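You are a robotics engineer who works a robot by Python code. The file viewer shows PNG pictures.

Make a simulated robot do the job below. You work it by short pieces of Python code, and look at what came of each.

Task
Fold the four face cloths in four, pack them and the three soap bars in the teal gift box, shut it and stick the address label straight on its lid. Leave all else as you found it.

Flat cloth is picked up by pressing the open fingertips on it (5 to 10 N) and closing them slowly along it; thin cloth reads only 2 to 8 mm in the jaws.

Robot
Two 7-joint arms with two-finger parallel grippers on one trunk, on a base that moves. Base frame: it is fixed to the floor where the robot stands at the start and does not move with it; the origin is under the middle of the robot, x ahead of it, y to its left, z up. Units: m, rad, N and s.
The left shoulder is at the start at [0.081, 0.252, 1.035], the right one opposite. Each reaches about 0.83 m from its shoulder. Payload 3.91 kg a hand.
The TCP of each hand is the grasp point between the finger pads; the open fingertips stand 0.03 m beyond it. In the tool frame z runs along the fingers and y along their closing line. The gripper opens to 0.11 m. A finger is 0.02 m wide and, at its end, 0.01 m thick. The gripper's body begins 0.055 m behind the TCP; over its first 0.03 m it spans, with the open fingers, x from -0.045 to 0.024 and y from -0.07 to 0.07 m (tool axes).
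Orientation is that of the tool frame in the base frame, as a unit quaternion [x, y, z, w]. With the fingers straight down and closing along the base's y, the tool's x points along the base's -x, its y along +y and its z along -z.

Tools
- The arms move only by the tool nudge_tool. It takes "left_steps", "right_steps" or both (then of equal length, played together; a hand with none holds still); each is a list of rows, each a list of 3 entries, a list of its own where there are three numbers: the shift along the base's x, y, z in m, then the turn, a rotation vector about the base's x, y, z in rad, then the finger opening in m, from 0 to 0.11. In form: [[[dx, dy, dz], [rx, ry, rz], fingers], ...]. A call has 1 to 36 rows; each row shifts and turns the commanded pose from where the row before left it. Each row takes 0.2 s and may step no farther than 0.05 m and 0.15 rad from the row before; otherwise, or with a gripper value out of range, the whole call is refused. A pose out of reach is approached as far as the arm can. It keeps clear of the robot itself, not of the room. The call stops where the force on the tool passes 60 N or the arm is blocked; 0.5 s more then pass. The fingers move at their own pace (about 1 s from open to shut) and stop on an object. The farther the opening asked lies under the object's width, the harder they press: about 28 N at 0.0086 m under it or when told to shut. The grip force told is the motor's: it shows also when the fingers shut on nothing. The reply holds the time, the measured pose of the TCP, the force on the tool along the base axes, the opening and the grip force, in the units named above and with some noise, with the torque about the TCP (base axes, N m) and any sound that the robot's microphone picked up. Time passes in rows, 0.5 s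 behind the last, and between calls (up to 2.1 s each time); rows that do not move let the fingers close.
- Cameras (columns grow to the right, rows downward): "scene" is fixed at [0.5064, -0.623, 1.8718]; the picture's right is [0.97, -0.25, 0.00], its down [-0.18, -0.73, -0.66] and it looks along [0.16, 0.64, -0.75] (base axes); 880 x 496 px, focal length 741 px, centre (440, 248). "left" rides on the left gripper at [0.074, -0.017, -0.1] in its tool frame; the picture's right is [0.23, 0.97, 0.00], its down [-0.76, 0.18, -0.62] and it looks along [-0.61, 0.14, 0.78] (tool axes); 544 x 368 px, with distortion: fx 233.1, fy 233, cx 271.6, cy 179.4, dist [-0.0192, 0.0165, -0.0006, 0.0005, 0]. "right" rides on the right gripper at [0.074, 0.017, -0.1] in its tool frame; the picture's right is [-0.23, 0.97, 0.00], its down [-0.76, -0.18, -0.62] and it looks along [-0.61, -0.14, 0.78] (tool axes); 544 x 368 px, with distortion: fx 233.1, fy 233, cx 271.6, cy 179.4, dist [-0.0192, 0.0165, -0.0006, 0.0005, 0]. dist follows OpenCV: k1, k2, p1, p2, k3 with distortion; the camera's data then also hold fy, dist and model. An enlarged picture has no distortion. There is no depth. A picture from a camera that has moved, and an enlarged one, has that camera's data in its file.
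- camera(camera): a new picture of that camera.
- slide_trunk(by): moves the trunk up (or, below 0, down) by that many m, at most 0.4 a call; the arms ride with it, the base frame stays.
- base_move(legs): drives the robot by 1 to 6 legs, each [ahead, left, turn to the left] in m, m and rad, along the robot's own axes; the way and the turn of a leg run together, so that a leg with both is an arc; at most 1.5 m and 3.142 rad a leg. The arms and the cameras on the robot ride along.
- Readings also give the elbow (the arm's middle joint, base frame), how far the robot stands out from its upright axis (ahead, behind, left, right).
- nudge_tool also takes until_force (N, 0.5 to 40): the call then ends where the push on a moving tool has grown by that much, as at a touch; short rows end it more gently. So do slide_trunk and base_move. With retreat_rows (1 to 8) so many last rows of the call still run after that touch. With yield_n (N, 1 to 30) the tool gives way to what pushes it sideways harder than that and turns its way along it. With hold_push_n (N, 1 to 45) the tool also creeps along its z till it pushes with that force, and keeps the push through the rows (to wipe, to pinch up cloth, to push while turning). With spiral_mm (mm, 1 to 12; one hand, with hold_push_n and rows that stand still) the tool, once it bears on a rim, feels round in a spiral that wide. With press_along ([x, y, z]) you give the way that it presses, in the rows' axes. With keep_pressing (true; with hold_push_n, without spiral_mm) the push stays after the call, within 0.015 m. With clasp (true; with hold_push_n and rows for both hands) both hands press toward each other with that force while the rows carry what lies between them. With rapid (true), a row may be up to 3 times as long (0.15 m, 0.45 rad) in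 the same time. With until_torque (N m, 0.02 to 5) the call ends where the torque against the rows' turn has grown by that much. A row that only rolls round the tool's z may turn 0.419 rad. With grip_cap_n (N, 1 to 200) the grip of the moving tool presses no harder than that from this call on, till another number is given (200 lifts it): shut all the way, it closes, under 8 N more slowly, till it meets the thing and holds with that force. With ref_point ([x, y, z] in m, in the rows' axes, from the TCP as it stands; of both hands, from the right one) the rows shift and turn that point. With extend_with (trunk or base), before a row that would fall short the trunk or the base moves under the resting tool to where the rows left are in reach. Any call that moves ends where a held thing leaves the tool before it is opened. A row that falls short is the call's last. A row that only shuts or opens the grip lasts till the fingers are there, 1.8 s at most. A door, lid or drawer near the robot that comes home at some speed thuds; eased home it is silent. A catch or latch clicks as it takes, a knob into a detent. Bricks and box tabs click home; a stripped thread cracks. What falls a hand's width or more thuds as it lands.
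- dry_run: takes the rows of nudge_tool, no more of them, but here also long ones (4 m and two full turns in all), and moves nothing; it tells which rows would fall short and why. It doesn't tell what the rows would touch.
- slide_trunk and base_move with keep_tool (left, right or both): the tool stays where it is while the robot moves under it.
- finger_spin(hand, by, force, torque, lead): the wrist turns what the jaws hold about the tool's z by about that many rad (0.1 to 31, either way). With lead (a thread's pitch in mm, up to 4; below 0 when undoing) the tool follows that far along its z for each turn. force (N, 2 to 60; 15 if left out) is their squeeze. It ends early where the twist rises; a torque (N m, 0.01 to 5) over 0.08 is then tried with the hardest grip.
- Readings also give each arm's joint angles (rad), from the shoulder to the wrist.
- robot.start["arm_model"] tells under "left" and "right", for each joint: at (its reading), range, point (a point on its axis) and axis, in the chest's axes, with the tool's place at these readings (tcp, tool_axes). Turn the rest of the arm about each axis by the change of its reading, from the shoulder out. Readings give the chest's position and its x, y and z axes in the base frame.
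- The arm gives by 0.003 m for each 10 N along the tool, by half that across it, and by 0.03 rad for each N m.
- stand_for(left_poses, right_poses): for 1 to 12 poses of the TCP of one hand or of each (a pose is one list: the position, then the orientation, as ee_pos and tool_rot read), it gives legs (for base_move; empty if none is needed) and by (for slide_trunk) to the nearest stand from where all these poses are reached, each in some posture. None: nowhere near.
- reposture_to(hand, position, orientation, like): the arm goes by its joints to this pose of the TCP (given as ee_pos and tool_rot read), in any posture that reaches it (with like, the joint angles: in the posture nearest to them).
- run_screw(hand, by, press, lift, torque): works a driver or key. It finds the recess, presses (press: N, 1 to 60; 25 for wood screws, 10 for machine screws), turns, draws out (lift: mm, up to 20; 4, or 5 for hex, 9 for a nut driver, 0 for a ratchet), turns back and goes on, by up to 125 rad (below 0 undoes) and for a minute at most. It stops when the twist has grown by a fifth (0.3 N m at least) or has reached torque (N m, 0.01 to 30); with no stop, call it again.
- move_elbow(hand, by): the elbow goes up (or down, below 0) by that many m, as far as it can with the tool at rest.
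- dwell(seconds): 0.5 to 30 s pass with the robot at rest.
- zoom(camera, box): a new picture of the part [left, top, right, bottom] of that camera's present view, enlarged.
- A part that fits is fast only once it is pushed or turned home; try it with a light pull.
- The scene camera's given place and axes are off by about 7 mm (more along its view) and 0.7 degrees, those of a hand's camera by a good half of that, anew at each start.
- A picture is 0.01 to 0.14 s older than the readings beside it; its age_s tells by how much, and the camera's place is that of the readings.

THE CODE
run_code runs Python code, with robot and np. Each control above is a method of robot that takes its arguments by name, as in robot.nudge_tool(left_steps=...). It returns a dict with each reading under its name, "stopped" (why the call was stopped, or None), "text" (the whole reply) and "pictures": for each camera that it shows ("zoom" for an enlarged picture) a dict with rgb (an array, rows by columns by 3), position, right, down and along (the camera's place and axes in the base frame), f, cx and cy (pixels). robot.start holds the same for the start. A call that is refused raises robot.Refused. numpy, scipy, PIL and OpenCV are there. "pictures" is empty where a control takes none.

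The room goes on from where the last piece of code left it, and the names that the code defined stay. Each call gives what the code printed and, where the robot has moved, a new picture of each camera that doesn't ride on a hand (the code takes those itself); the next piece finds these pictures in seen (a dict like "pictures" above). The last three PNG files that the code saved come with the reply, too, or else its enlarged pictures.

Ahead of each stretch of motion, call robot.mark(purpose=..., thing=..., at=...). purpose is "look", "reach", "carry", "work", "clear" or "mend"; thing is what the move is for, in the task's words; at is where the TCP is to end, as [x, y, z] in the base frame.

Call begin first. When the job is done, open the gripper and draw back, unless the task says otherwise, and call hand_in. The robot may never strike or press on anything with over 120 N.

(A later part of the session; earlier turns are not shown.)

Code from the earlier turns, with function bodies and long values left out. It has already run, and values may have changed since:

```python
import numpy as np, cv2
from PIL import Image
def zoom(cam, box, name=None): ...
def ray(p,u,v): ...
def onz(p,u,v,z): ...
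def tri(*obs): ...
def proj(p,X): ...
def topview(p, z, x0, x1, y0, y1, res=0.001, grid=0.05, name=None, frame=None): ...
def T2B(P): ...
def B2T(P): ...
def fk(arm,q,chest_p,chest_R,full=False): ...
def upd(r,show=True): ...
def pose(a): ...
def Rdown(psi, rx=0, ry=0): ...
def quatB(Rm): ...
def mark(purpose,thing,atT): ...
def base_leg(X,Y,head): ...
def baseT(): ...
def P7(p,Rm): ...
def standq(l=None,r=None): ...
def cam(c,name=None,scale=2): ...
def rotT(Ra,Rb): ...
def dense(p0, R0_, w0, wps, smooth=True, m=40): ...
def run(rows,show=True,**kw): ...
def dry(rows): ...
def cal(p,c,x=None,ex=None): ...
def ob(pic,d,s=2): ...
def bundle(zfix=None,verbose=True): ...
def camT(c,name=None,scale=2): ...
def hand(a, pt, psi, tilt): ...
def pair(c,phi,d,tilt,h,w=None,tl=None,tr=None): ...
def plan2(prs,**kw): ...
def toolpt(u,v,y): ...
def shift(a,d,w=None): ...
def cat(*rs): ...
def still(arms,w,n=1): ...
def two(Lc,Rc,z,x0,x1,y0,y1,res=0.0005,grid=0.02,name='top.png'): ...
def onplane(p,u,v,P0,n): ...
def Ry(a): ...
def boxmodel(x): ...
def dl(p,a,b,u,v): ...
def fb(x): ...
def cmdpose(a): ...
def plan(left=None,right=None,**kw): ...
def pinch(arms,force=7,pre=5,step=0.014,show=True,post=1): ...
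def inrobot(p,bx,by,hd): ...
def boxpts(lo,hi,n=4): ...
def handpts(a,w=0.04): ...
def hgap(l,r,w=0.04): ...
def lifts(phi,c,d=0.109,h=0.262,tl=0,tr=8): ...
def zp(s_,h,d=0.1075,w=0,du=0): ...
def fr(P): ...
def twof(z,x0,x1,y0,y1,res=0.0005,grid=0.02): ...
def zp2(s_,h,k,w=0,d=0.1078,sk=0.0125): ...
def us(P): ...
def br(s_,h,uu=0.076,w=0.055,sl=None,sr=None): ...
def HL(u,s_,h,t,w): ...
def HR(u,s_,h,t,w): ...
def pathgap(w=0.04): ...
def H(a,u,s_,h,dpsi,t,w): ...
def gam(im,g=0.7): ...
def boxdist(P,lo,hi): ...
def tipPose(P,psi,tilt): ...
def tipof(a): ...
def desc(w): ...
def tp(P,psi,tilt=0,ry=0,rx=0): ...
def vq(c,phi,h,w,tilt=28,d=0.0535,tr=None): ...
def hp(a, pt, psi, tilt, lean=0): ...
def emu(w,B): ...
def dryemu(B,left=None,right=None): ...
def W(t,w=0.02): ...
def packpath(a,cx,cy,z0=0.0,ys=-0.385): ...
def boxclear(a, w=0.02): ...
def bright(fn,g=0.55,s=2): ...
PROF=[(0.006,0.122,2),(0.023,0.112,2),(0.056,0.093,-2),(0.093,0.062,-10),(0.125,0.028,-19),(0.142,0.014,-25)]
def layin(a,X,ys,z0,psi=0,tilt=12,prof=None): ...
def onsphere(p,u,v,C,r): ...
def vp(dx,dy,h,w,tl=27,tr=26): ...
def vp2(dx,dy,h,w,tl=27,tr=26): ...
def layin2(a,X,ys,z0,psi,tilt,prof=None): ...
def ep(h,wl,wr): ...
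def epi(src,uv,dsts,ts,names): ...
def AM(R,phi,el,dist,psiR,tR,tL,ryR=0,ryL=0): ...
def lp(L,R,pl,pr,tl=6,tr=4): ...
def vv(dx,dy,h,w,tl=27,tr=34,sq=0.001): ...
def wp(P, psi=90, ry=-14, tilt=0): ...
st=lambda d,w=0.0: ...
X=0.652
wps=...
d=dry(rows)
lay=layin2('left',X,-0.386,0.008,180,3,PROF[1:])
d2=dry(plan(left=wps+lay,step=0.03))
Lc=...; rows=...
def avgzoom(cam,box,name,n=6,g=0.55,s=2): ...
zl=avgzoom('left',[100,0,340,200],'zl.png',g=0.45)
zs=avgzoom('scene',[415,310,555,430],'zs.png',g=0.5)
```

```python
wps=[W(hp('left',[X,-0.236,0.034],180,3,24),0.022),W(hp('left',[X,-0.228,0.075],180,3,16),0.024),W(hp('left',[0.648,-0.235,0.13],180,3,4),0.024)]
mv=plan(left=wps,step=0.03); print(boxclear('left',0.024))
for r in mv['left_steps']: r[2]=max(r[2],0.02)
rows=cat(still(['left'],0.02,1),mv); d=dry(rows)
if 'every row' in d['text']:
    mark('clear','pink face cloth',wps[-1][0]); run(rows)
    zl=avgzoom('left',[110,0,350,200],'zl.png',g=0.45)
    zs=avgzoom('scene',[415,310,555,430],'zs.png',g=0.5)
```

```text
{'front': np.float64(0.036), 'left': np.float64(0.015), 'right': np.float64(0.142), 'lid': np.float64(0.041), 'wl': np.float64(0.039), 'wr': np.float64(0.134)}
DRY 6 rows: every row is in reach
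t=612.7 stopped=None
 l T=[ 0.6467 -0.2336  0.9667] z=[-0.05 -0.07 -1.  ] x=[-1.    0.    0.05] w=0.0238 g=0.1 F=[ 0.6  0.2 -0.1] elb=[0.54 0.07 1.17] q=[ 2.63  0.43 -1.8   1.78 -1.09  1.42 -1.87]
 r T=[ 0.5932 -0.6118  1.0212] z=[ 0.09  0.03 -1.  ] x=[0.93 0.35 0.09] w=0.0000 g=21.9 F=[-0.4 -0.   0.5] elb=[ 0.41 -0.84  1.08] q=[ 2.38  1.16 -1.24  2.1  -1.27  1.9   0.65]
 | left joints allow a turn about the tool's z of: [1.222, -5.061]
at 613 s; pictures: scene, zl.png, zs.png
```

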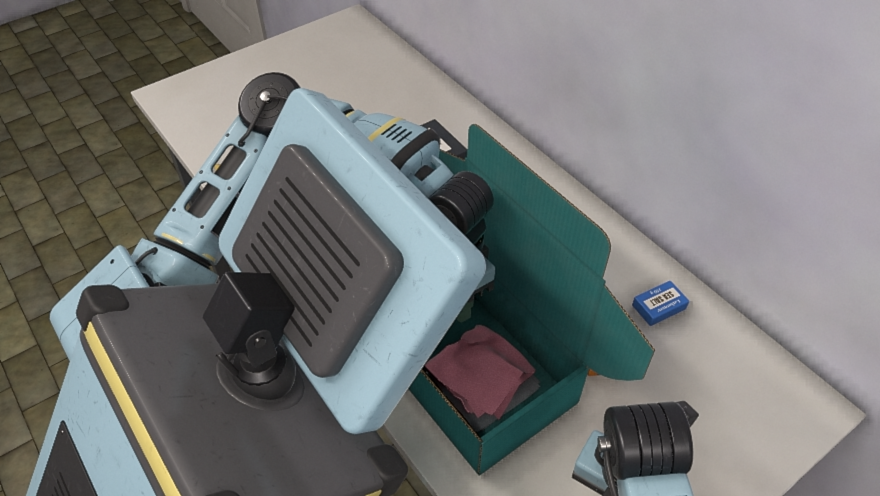

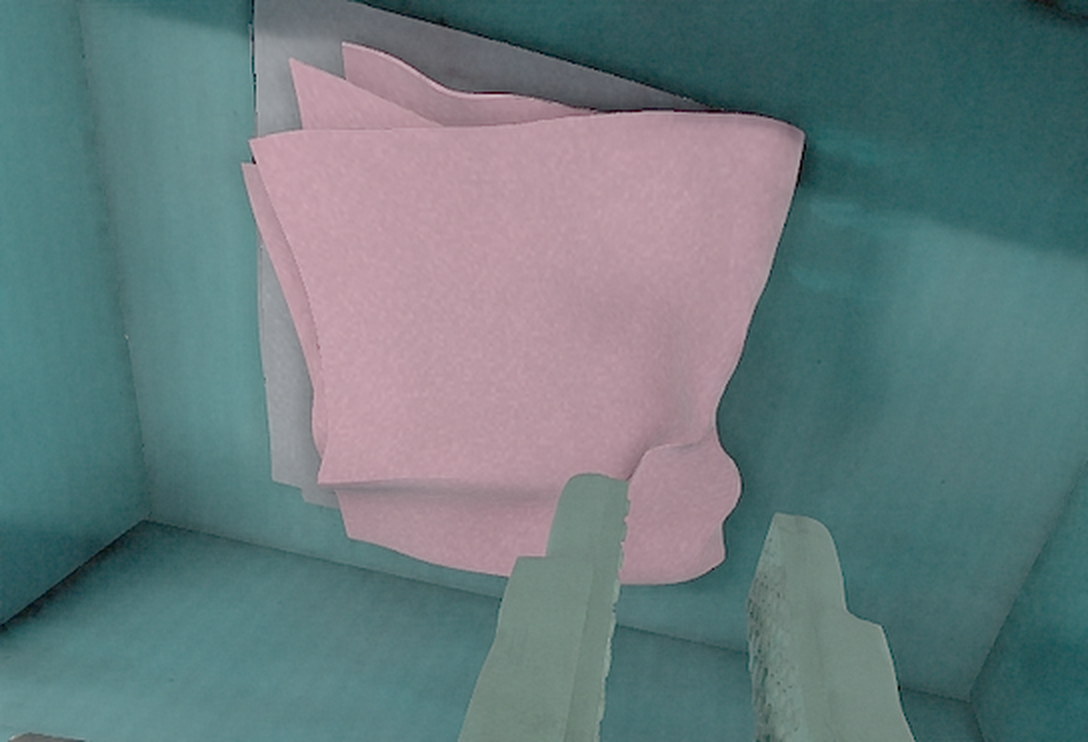

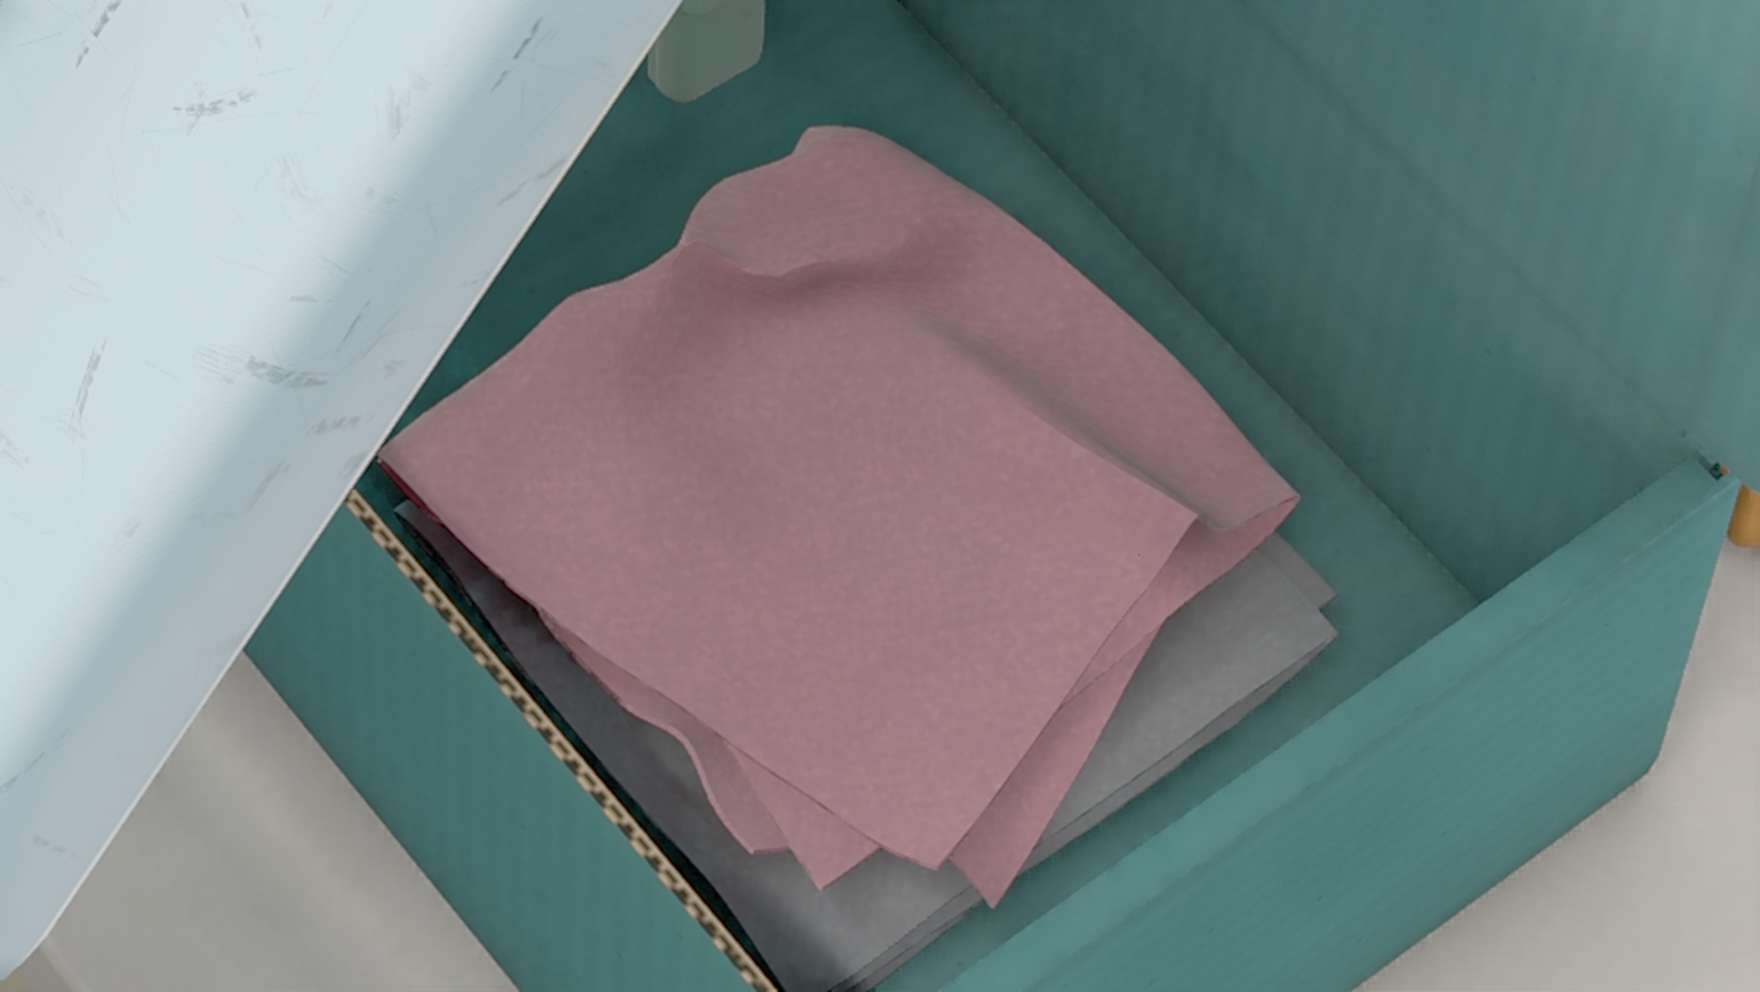

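```python
wps=[W(hp('left',[0.635,-0.17,0.165],192,4,2),0.03),W(hp('left',[0.59,0.05,0.165],232,8,4),0.04),W(hp('left',[0.53,0.30,0.11],265,12,8),0.046),W(hp('left',[0.517,0.375,0.075],270,12,10),0.046)]
rows=plan(left=wps,step=0.045,rstep=0.14); print(boxclear('left',0.04)); d=dry(rows)
if 'every row' in d['text']:
    mark('reach','yellow face cloth',wps[-1][0]); run(rows)
    Lc=camT('left','l.png'); topview(Lc,0.806,0.47,0.70,0.26,0.50,res=0.0003,grid=0.02,name='top.png')
```

```text
{'front': np.float64(0.079), 'left': np.float64(0.061), 'right': np.float64(0.145), 'lid': np.float64(0.046), 'wl': np.float64(0.074), 'wr': np.float64(0.134)}
DRY 16 rows: every row is in reach
t=616.3 stopped=None
 l T=[0.5118 0.3723 0.9115] z=[ 0.17 -0.21 -0.96] x=[-0.04 -0.98  0.21] w=0.0467 g=0.0 F=[ 0.7 -0.4 -0.2] elb=[0.21 0.29 1.02] q=[ 2.49  1.82 -1.62  1.49 -1.41  1.74 -1.87]
 r T=[ 0.5932 -0.6121  1.0212] z=[ 0.09  0.03 -1.  ] x=[0.93 0.35 0.09] w=0.0000 g=21.9 F=[-0.4 -0.   0.6] elb=[ 0.41 -0.84  1.08] q=[ 2.38  1.16 -1.24  2.1  -1.26  1.9   0.65]
 | left joints allow a turn about the tool's z of: [1.047, -4.887]
at 616 s; pictures: scene, l.png, top.png
```

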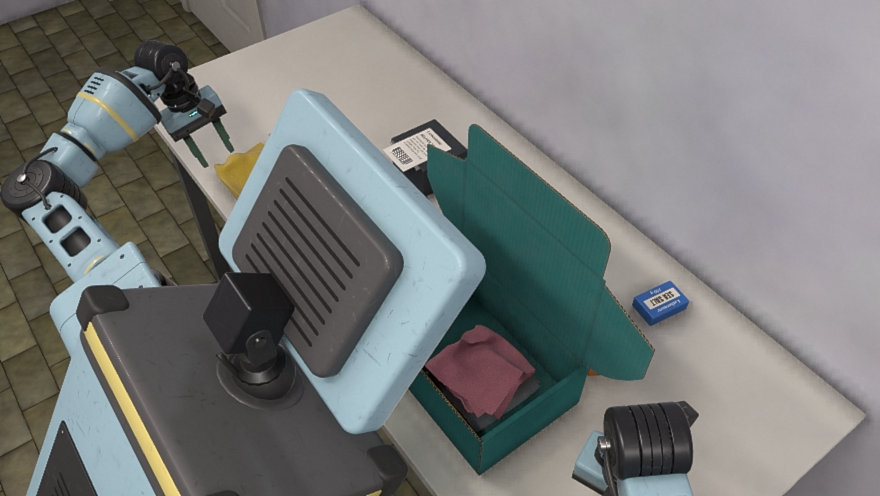

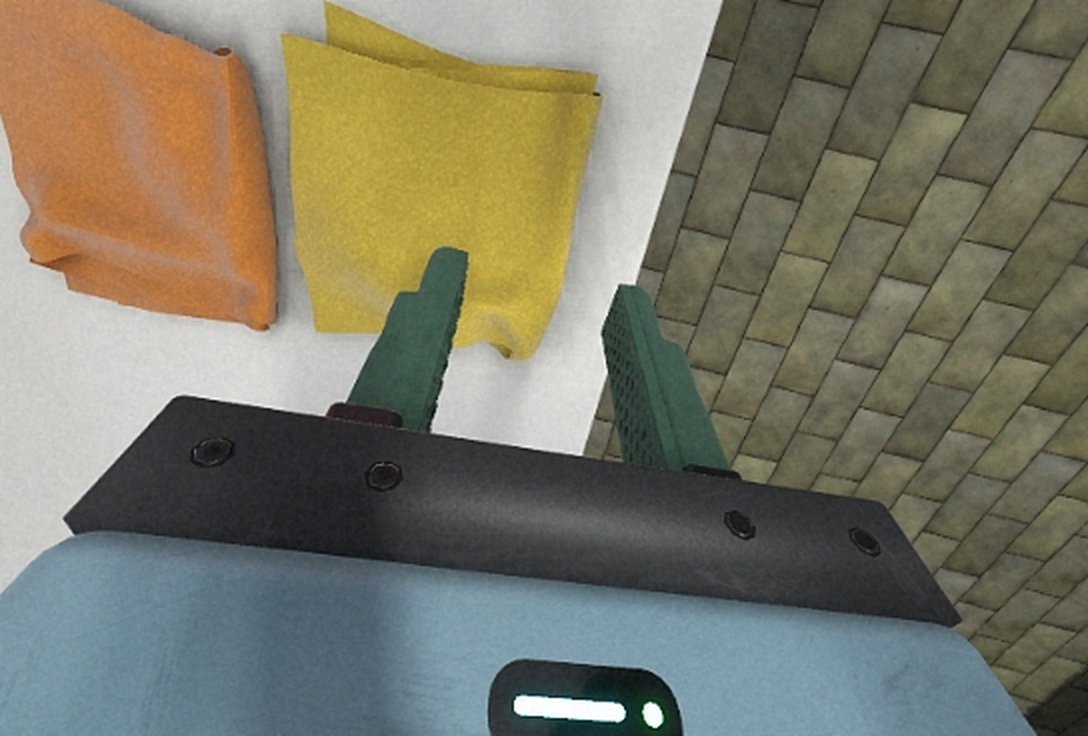

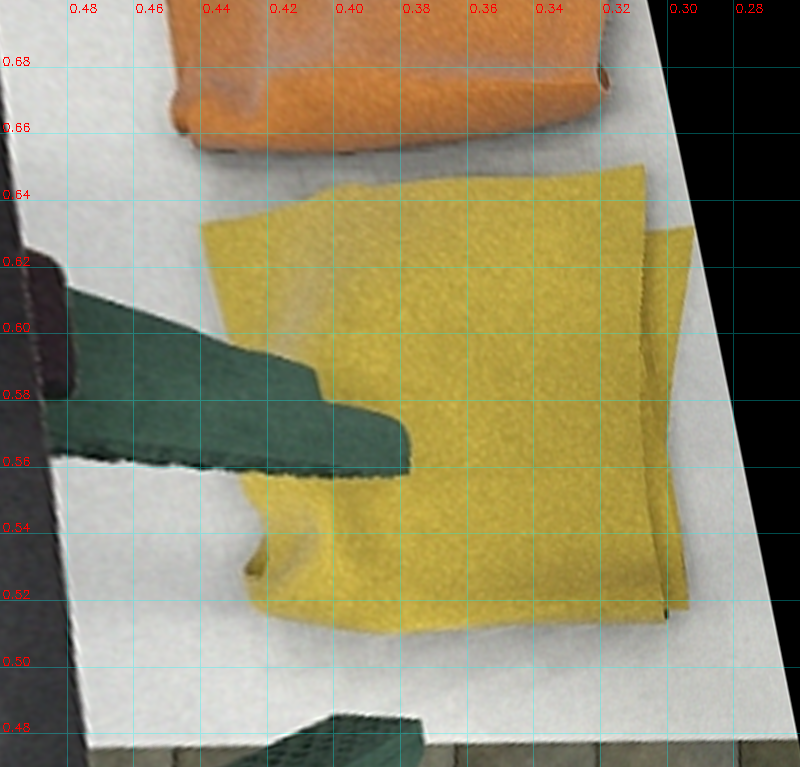

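```python
g=hp('left',[0.519,0.374,0.009],270,12,10)
rows=plan(left=[W(hp('left',[0.519,0.374,0.035],270,12,10),0.047),W(g,0.047)],step=0.025); d=dry(rows)
if 'every row' in d['text']:
    mark('reach','yellow face cloth',g[0]); run(rows,show=False)
    camT('left','l0.png')
    mark('work','yellow face cloth',g[0]); pinch(['left'],force=5,step=0.009,pre=4)
    Lc=camT('left','l.png')
```

```text
DRY 4 rows: every row is in reach
t=620.7 stopped=None
 l T=[0.5131 0.3697 0.8369] z=[ 0.17 -0.2  -0.96] x=[-0.04 -0.98  0.2 ] w=0.0089 g=28.4 F=[-1.3  1.1  5.7] elb=[0.2  0.28 1.02] q=[ 2.38  1.85 -1.77  1.52 -1.38  1.49 -1.92]
 r T=[ 0.593  -0.6122  1.0212] z=[ 0.09  0.03 -1.  ] x=[0.93 0.35 0.09] w=0.0000 g=21.6 F=[-0.4 -0.2  0.6] elb=[ 0.41 -0.84  1.08] q=[ 2.38  1.16 -1.24  2.1  -1.26  1.9   0.65]
 | left joints allow a turn about the tool's z of: [1.047, -4.887]
at 621 s; pictures: scene, l0.png, l.png
```

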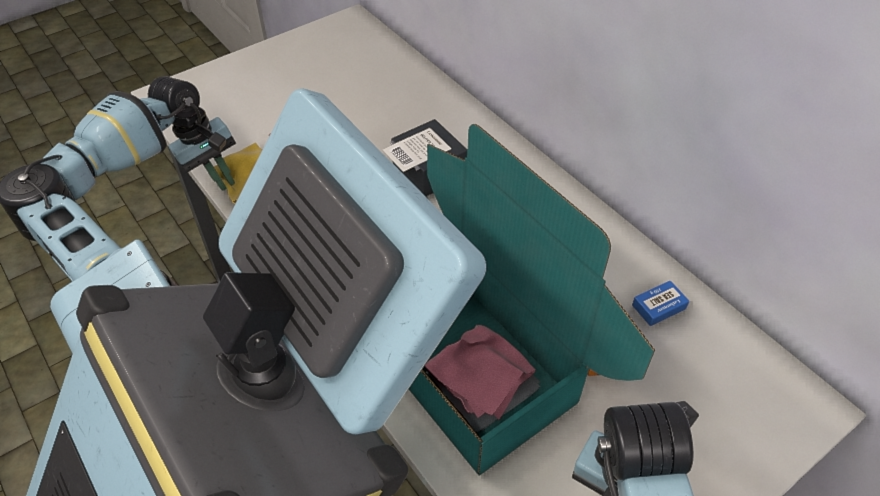

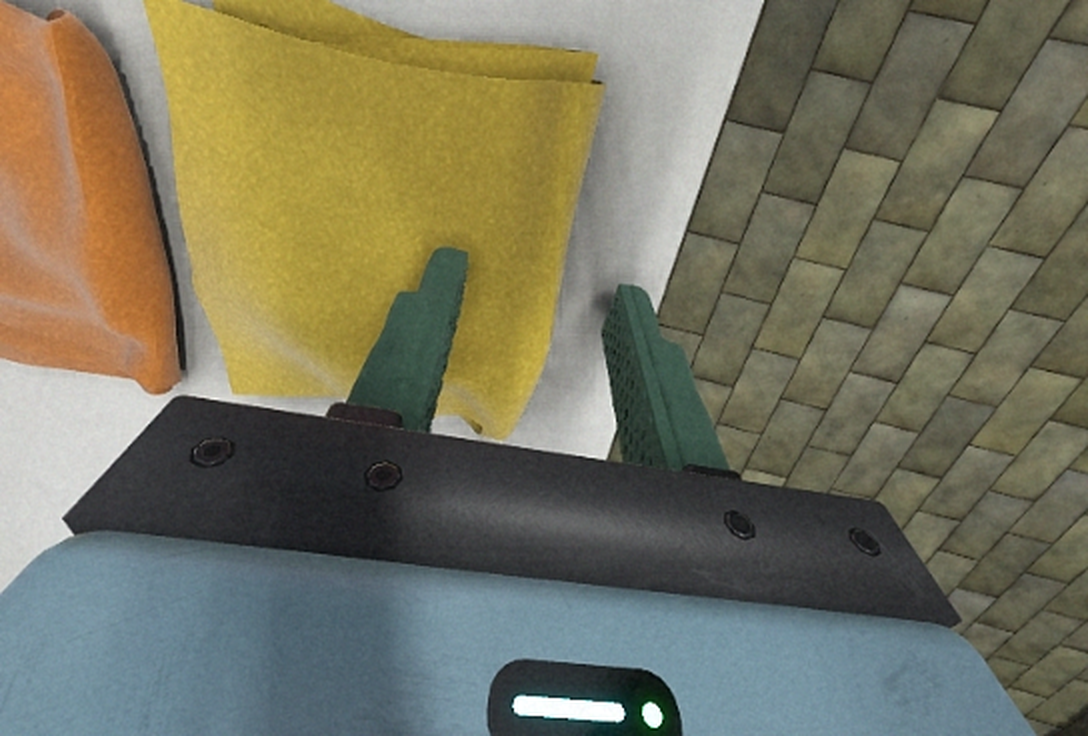

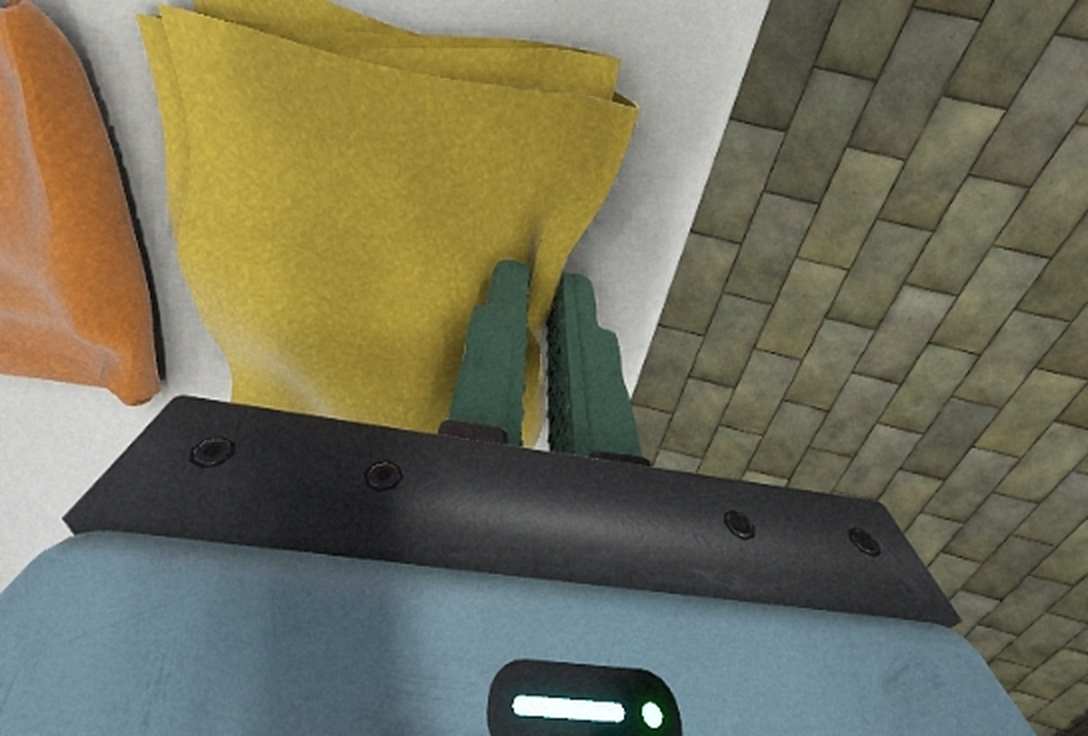

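```python
zl=avgzoom('left',[215,80,345,230],'zl.png',g=0.8)
zs=avgzoom('scene',[190,140,280,210],'zs.png',g=0.7)
r=robot.camera(camera='left'); print({k:v for k,v in r.items() if 'gripper' in k or 'grasp' in k})
```

```text
{}
at 621 s; pictures: zl.png, zs.png
```

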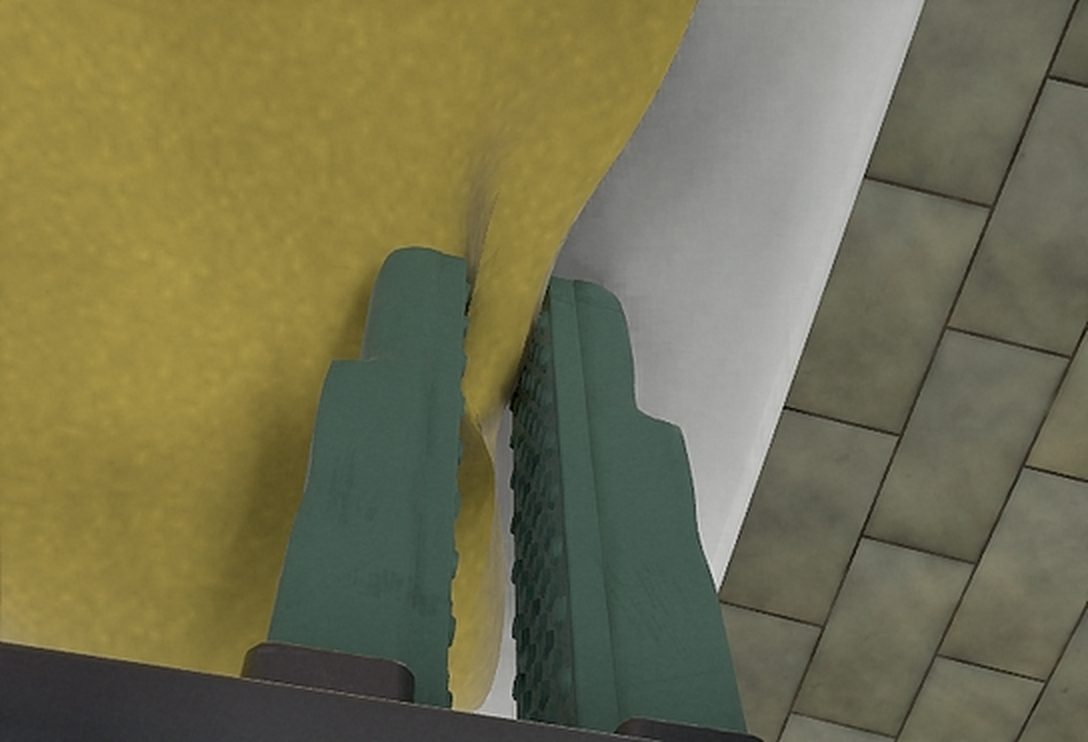

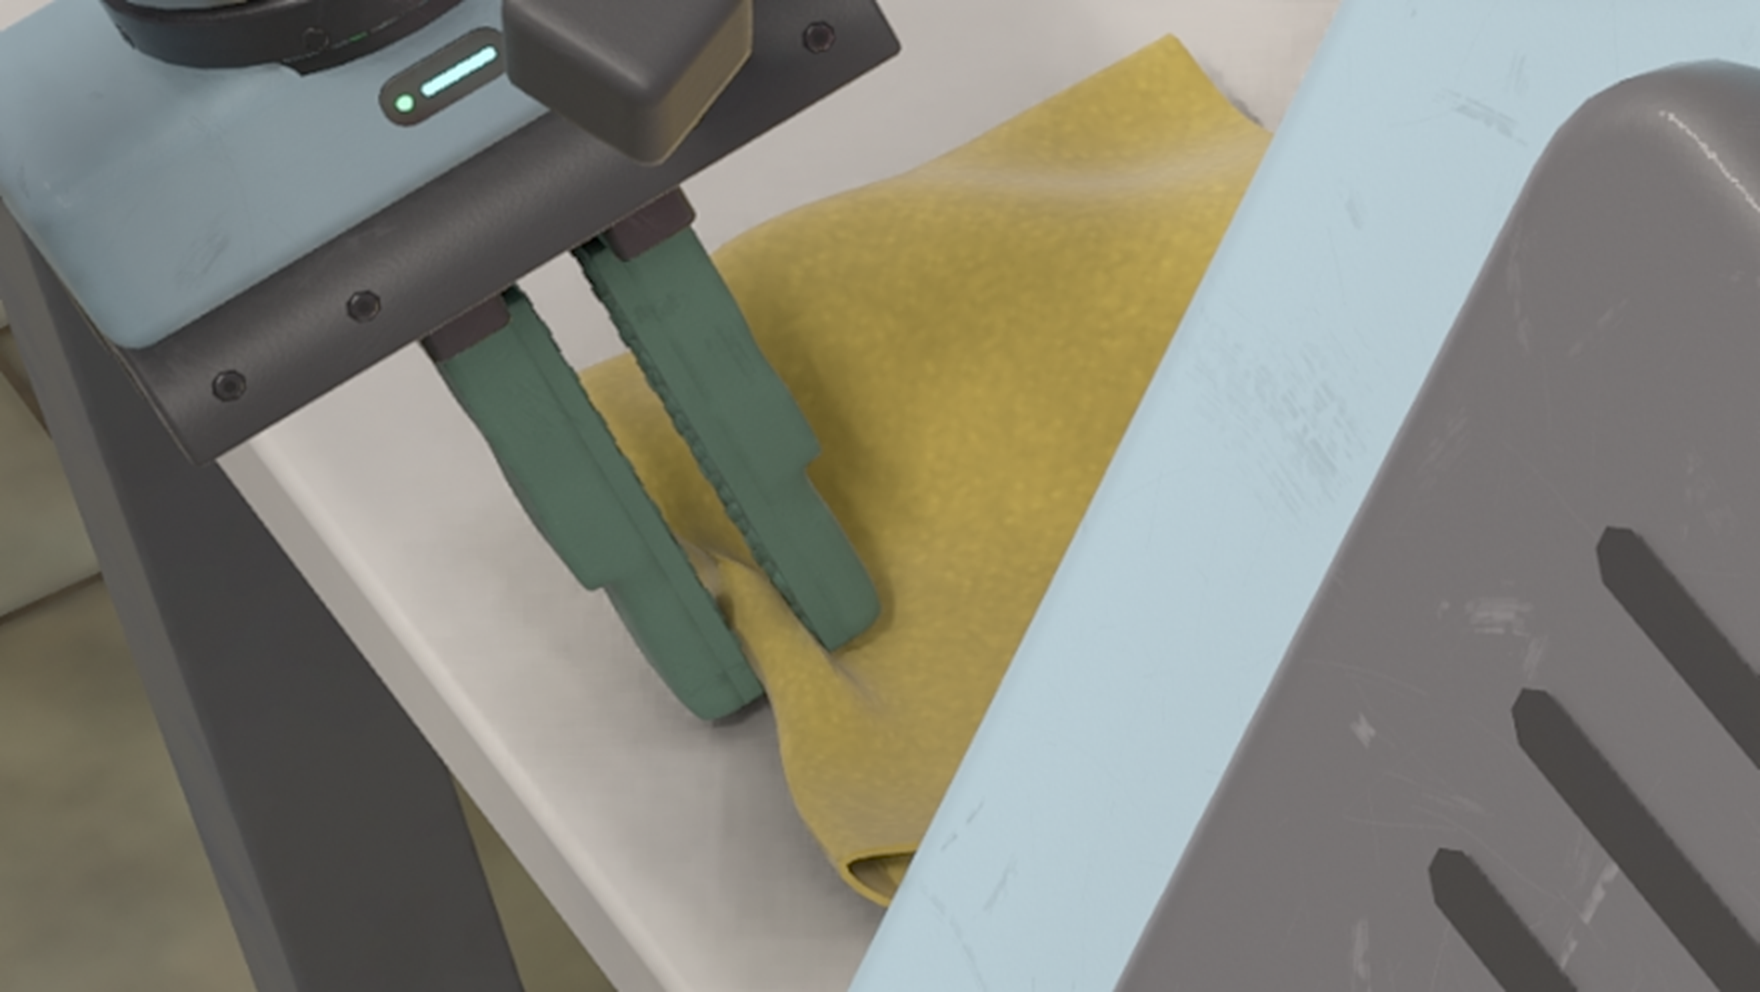

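```python
wps=[W(hp('left',[0.522,0.374,0.02],270,12,9),0),W(hp('left',[0.535,0.374,0.06],270,12,6),0)]
rows=plan(left=wps,step=0.018); d=dry(rows)
if 'every row' in d['text']:
    mark('carry','yellow face cloth',[0.645,-0.24,0.87]); run(rows)
    Lc=camT('left','l.png'); zs=avgzoom('scene',[185,125,285,205],'zs.png',g=0.7,s=1)
```

```text
DRY 5 rows: every row is in reach
t=622.1 stopped=None
 l T=[0.5312 0.3708 0.8988] z=[ 0.1  -0.21 -0.97] x=[-0.02 -0.98  0.21] w=0.0084 g=27.8 F=[ 0.4 -0.3 -0.5] elb=[0.23 0.29 1.03] q=[ 2.38  1.74 -1.6   1.43 -1.4   1.71 -1.86]
 r T=[ 0.5932 -0.6121  1.0213] z=[ 0.09  0.03 -1.  ] x=[0.93 0.35 0.09] w=0.0000 g=22.3 F=[-0.2 -0.3  0.6] elb=[ 0.41 -0.84  1.08] q=[ 2.38  1.16 -1.24  2.1  -1.26  1.9   0.65]
 | left joints allow a turn about the tool's z of: [1.047, -4.712]
at 622 s; pictures: scene, l.png, zs.png
```

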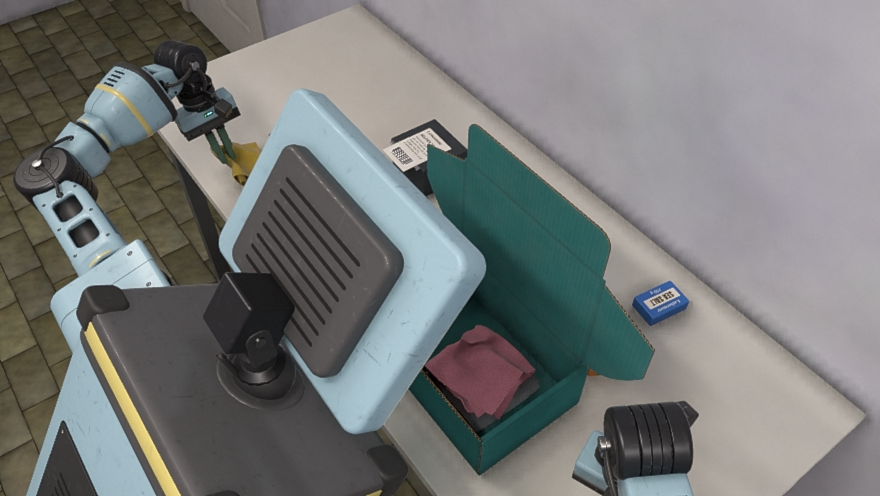

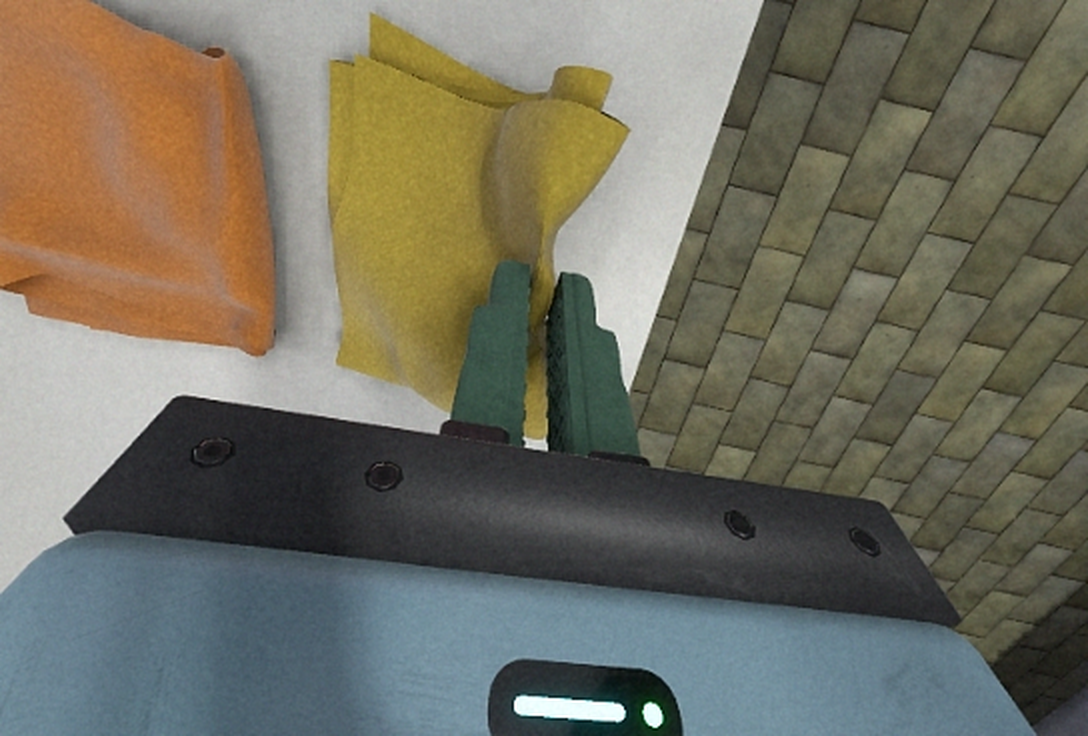

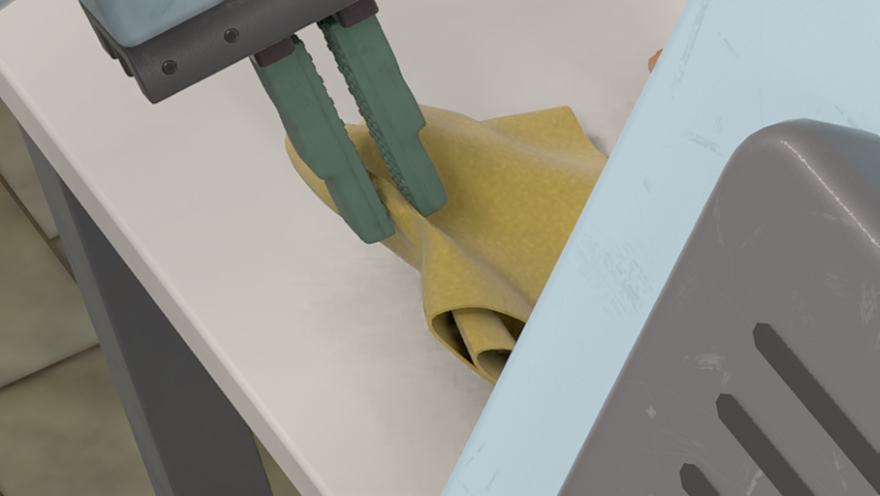

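```python
wps=[W(hp('left',[0.523,0.374,0.028],270,12,9),0),W(hp('left',[0.514,0.374,0.006],270,12,10),0)]
rows=plan(left=wps,step=0.018)
mv=plan(left=[W(hp('left',[0.514,0.374,0.022],270,12,7),0.03),W(hp('left',[0.522,0.374,0.03],270,12,3),0.05)],step=0.015,start={'left':wps[-1][:2]})
for r in mv['left_steps']: r[2]=max(r[2],0.02)
rows=cat(rows,still(['left'],0.018,1),mv); d=dry(rows)
if 'every row' in d['text']:
    mark('mend','yellow face cloth',wps[-1][0]); run(rows)
    Lc=camT('left','l.png'); topview(Lc,0.806,0.47,0.70,0.26,0.50,res=0.0003,grid=0.02,name='top.png'); zs=avgzoom('scene',[185,135,285,215],'zs.png',g=0.7,s=1)
```

```text
DRY 9 rows: every row is in reach
t=624.3 stopped=None
 l T=[0.5207 0.3704 0.8679] z=[ 0.05 -0.21 -0.98] x=[-0.01 -0.98  0.21] w=0.0502 g=0.0 F=[ 0.4 -0.2 -0.1] elb=[0.23 0.29 1.03] q=[ 2.35  1.75 -1.67  1.44 -1.4   1.67 -1.86]
 r T=[ 0.5933 -0.6121  1.0212] z=[ 0.09  0.03 -1.  ] x=[0.93 0.35 0.09] w=0.0000 g=22.3 F=[-0.3 -0.3  0.5] elb=[ 0.41 -0.84  1.08] q=[ 2.38  1.16 -1.24  2.1  -1.26  1.9   0.65]
 | left joints allow a turn about the tool's z of: [1.047, -4.887]
at 624 s; pictures: scene, l.png, top.png, zs.png
```

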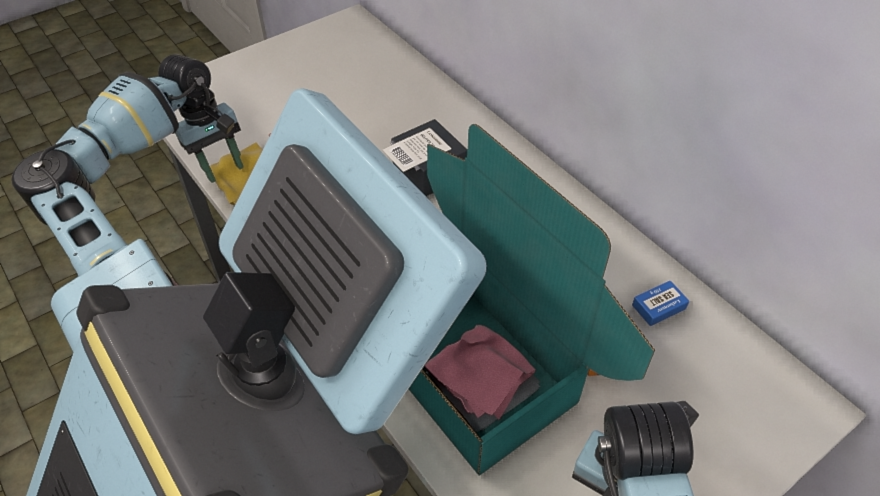

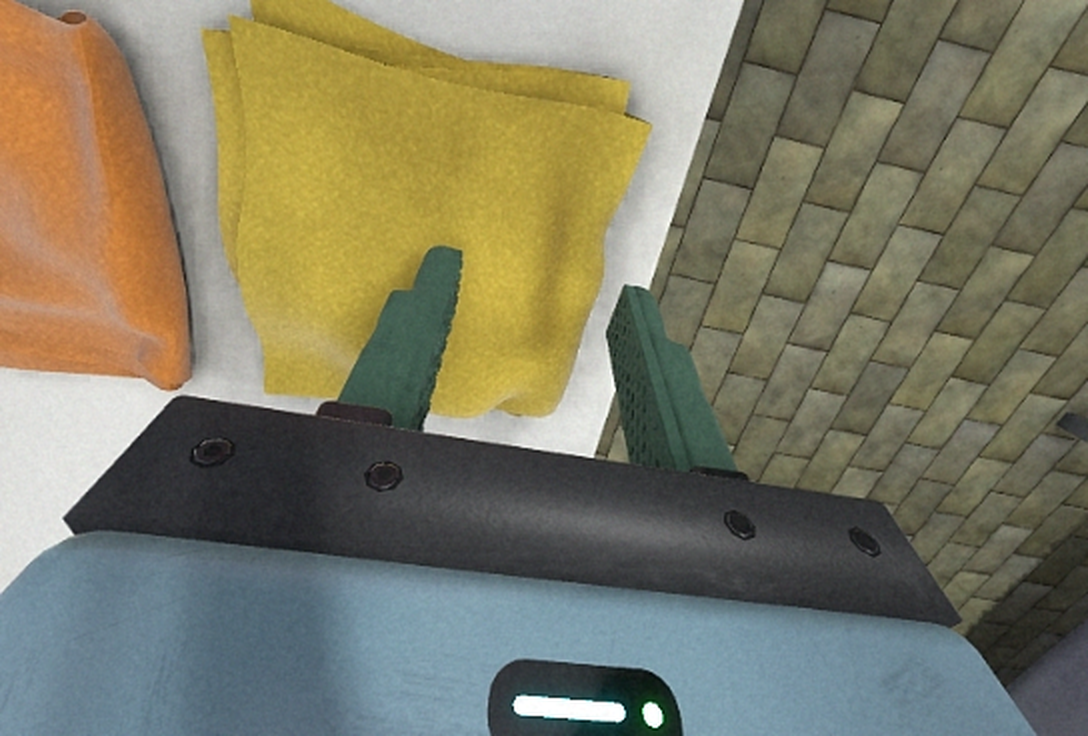

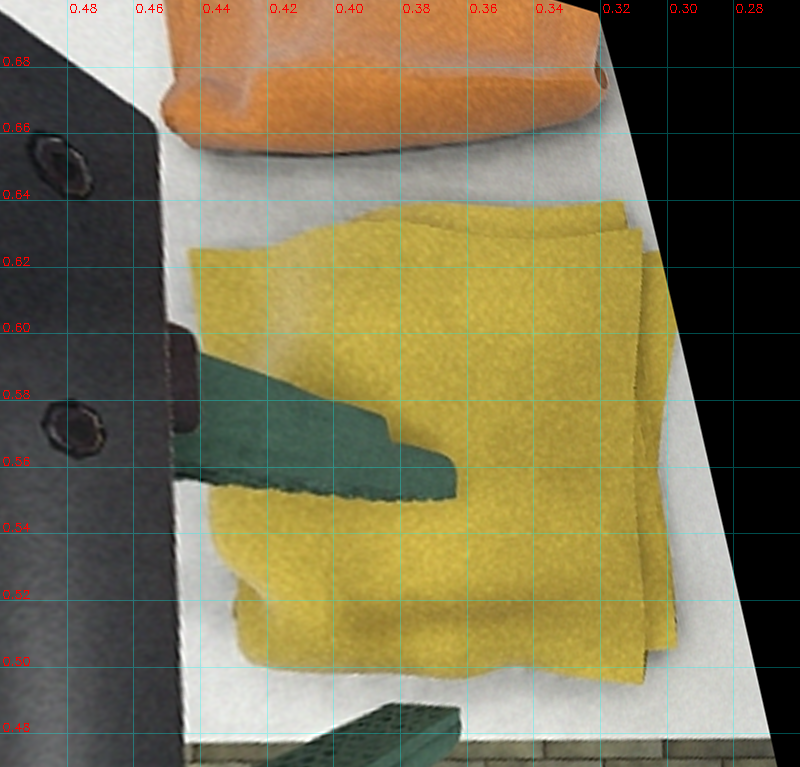

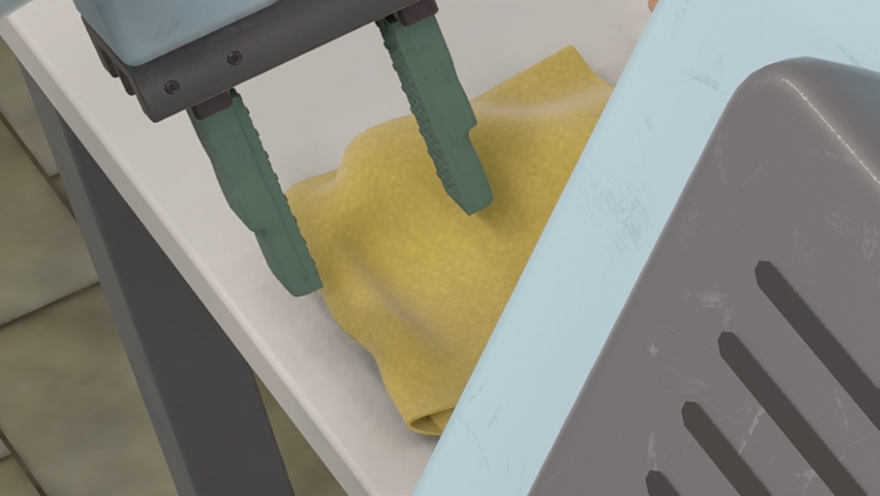

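```python
g=hp('left',[0.5095,0.372,0.006],270,4,3)
rows=plan(left=[W(hp('left',[0.511,0.372,0.026],270,6,3),0.051),W(g,0.051)],step=0.016,rstep=0.09); d=dry(rows)
if 'every row' in d['text']:
    mark('reach','yellow face cloth',g[0]); run(rows,show=False)
    camT('left','l0.png')
    mark('work','yellow face cloth',g[0]); pinch(['left'],force=6,step=0.009,pre=5)
    Lc=camT('left','l.png'); zs=avgzoom('scene',[185,135,285,215],'zs.png',g=0.7,s=1)
```

```text
DRY 4 rows: every row is in reach
t=633.3 stopped=None
 l T=[0.5071 0.3702 0.8374] z=[ 0.05 -0.07 -1.  ] x=[-0.   -1.    0.07] w=0.0065 g=8.0 F=[-0.5  0.1  6.1] elb=[0.21 0.29 1.03] q=[ 2.29  1.82 -1.69  1.6  -1.53  1.54 -1.8 ]
 r T=[ 0.5929 -0.6125  1.0212] z=[ 0.09  0.03 -1.  ] x=[0.93 0.35 0.09] w=0.0000 g=21.6 F=[-0.2 -0.1  0.4] elb=[ 0.41 -0.84  1.08] q=[ 2.38  1.16 -1.24  2.1  -1.26  1.9   0.65]
 | left joints allow a turn about the tool's z of: [1.222, -4.712]
at 633 s; pictures: scene, l0.png, l.png, zs.png
```

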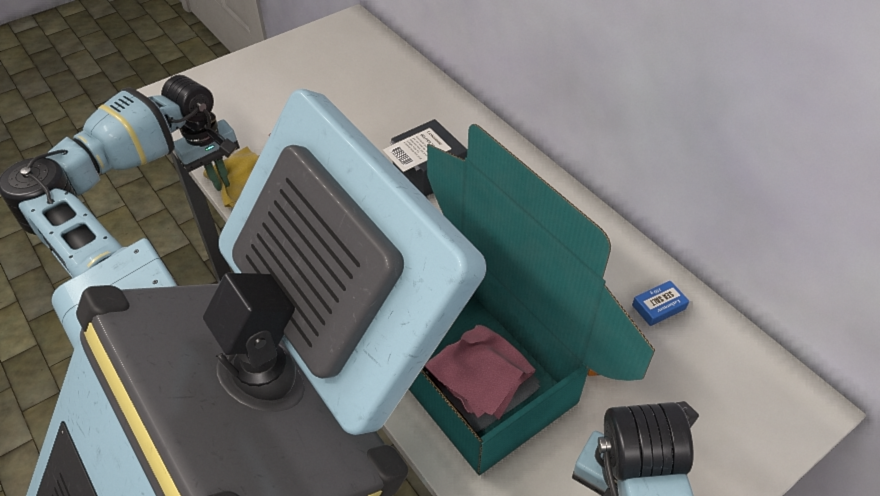

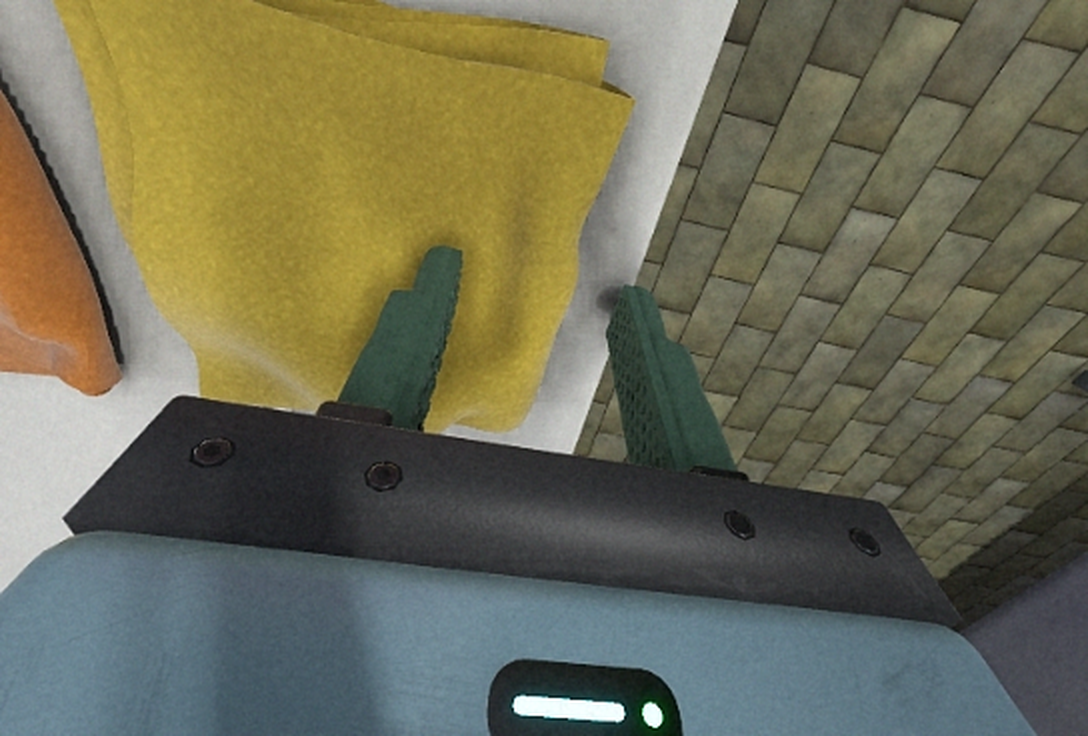

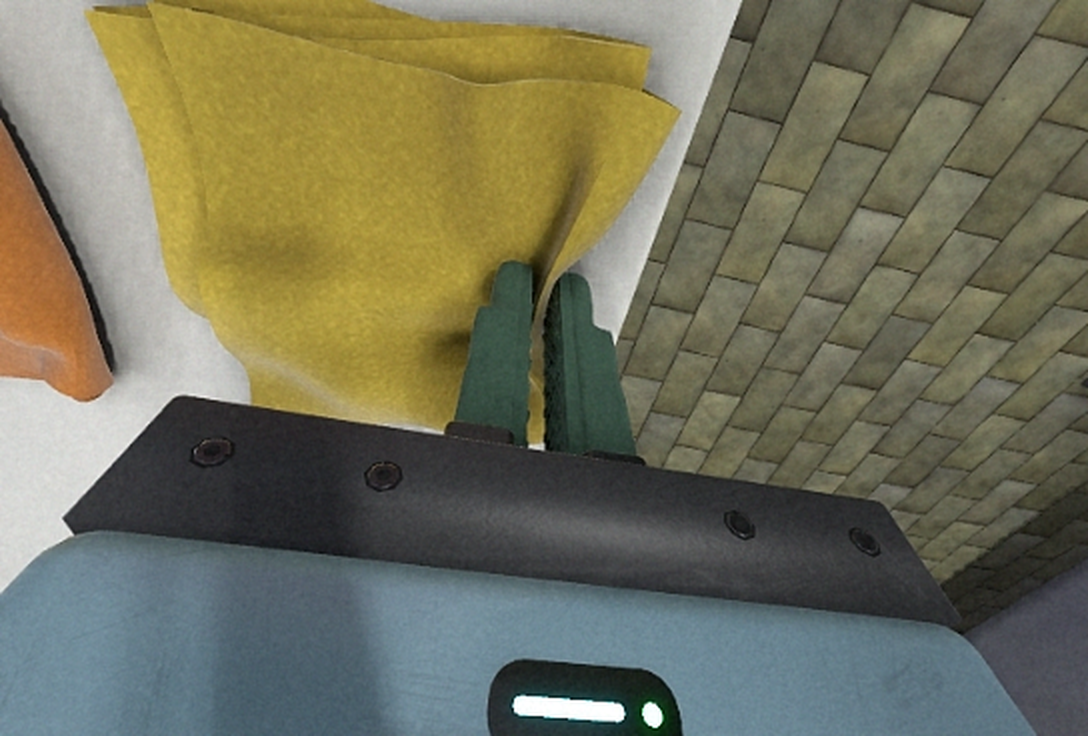

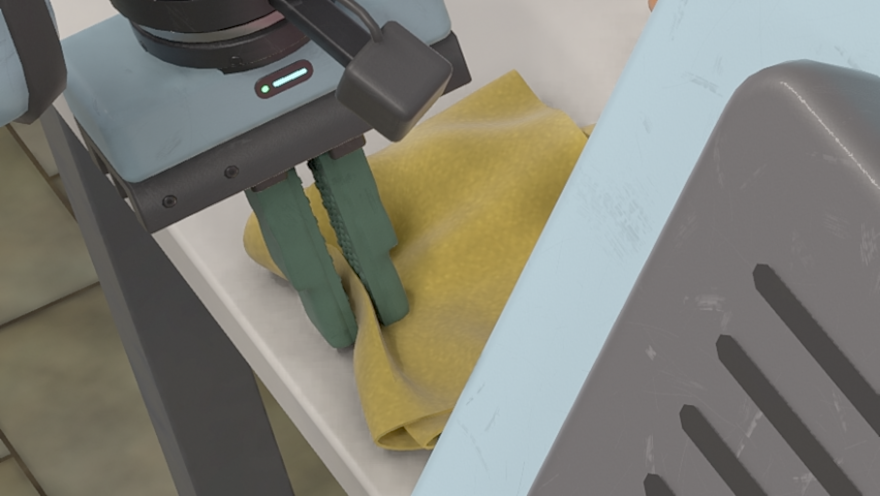

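```python
wps=[W(hp('left',[0.512,0.372,0.02],270,4,3),0),W(hp('left',[0.527,0.372,0.065],270,4,2),0)]
rows=plan(left=wps,step=0.018); d=dry(rows)
if 'every row' in d['text']:
    mark('carry','yellow face cloth',[0.65,-0.24,0.87]); run(rows)
    Lc=camT('left','l.png'); zs=avgzoom('scene',[185,125,285,205],'zs.png',g=0.7,s=1)
```

```text
DRY 5 rows: every row is in reach
t=634.8 stopped=None
 l T=[0.5265 0.3705 0.9017] z=[ 0.04 -0.07 -1.  ] x=[-0.   -1.    0.07] w=0.0030 g=27.7 F=[ 0.3 -0.2 -0.6] elb=[0.23 0.29 1.03] q=[ 2.3   1.74 -1.52  1.52 -1.52  1.74 -1.78]
 r T=[ 0.5932 -0.612   1.0213] z=[ 0.09  0.03 -1.  ] x=[0.93 0.35 0.09] w=0.0000 g=21.7 F=[-0.2 -0.2  0.4] elb=[ 0.41 -0.84  1.08] q=[ 2.38  1.16 -1.24  2.1  -1.26  1.9   0.65]
 | left joints allow a turn about the tool's z of: [1.222, -4.712]
at 635 s; pictures: scene, l.png, zs.png
```

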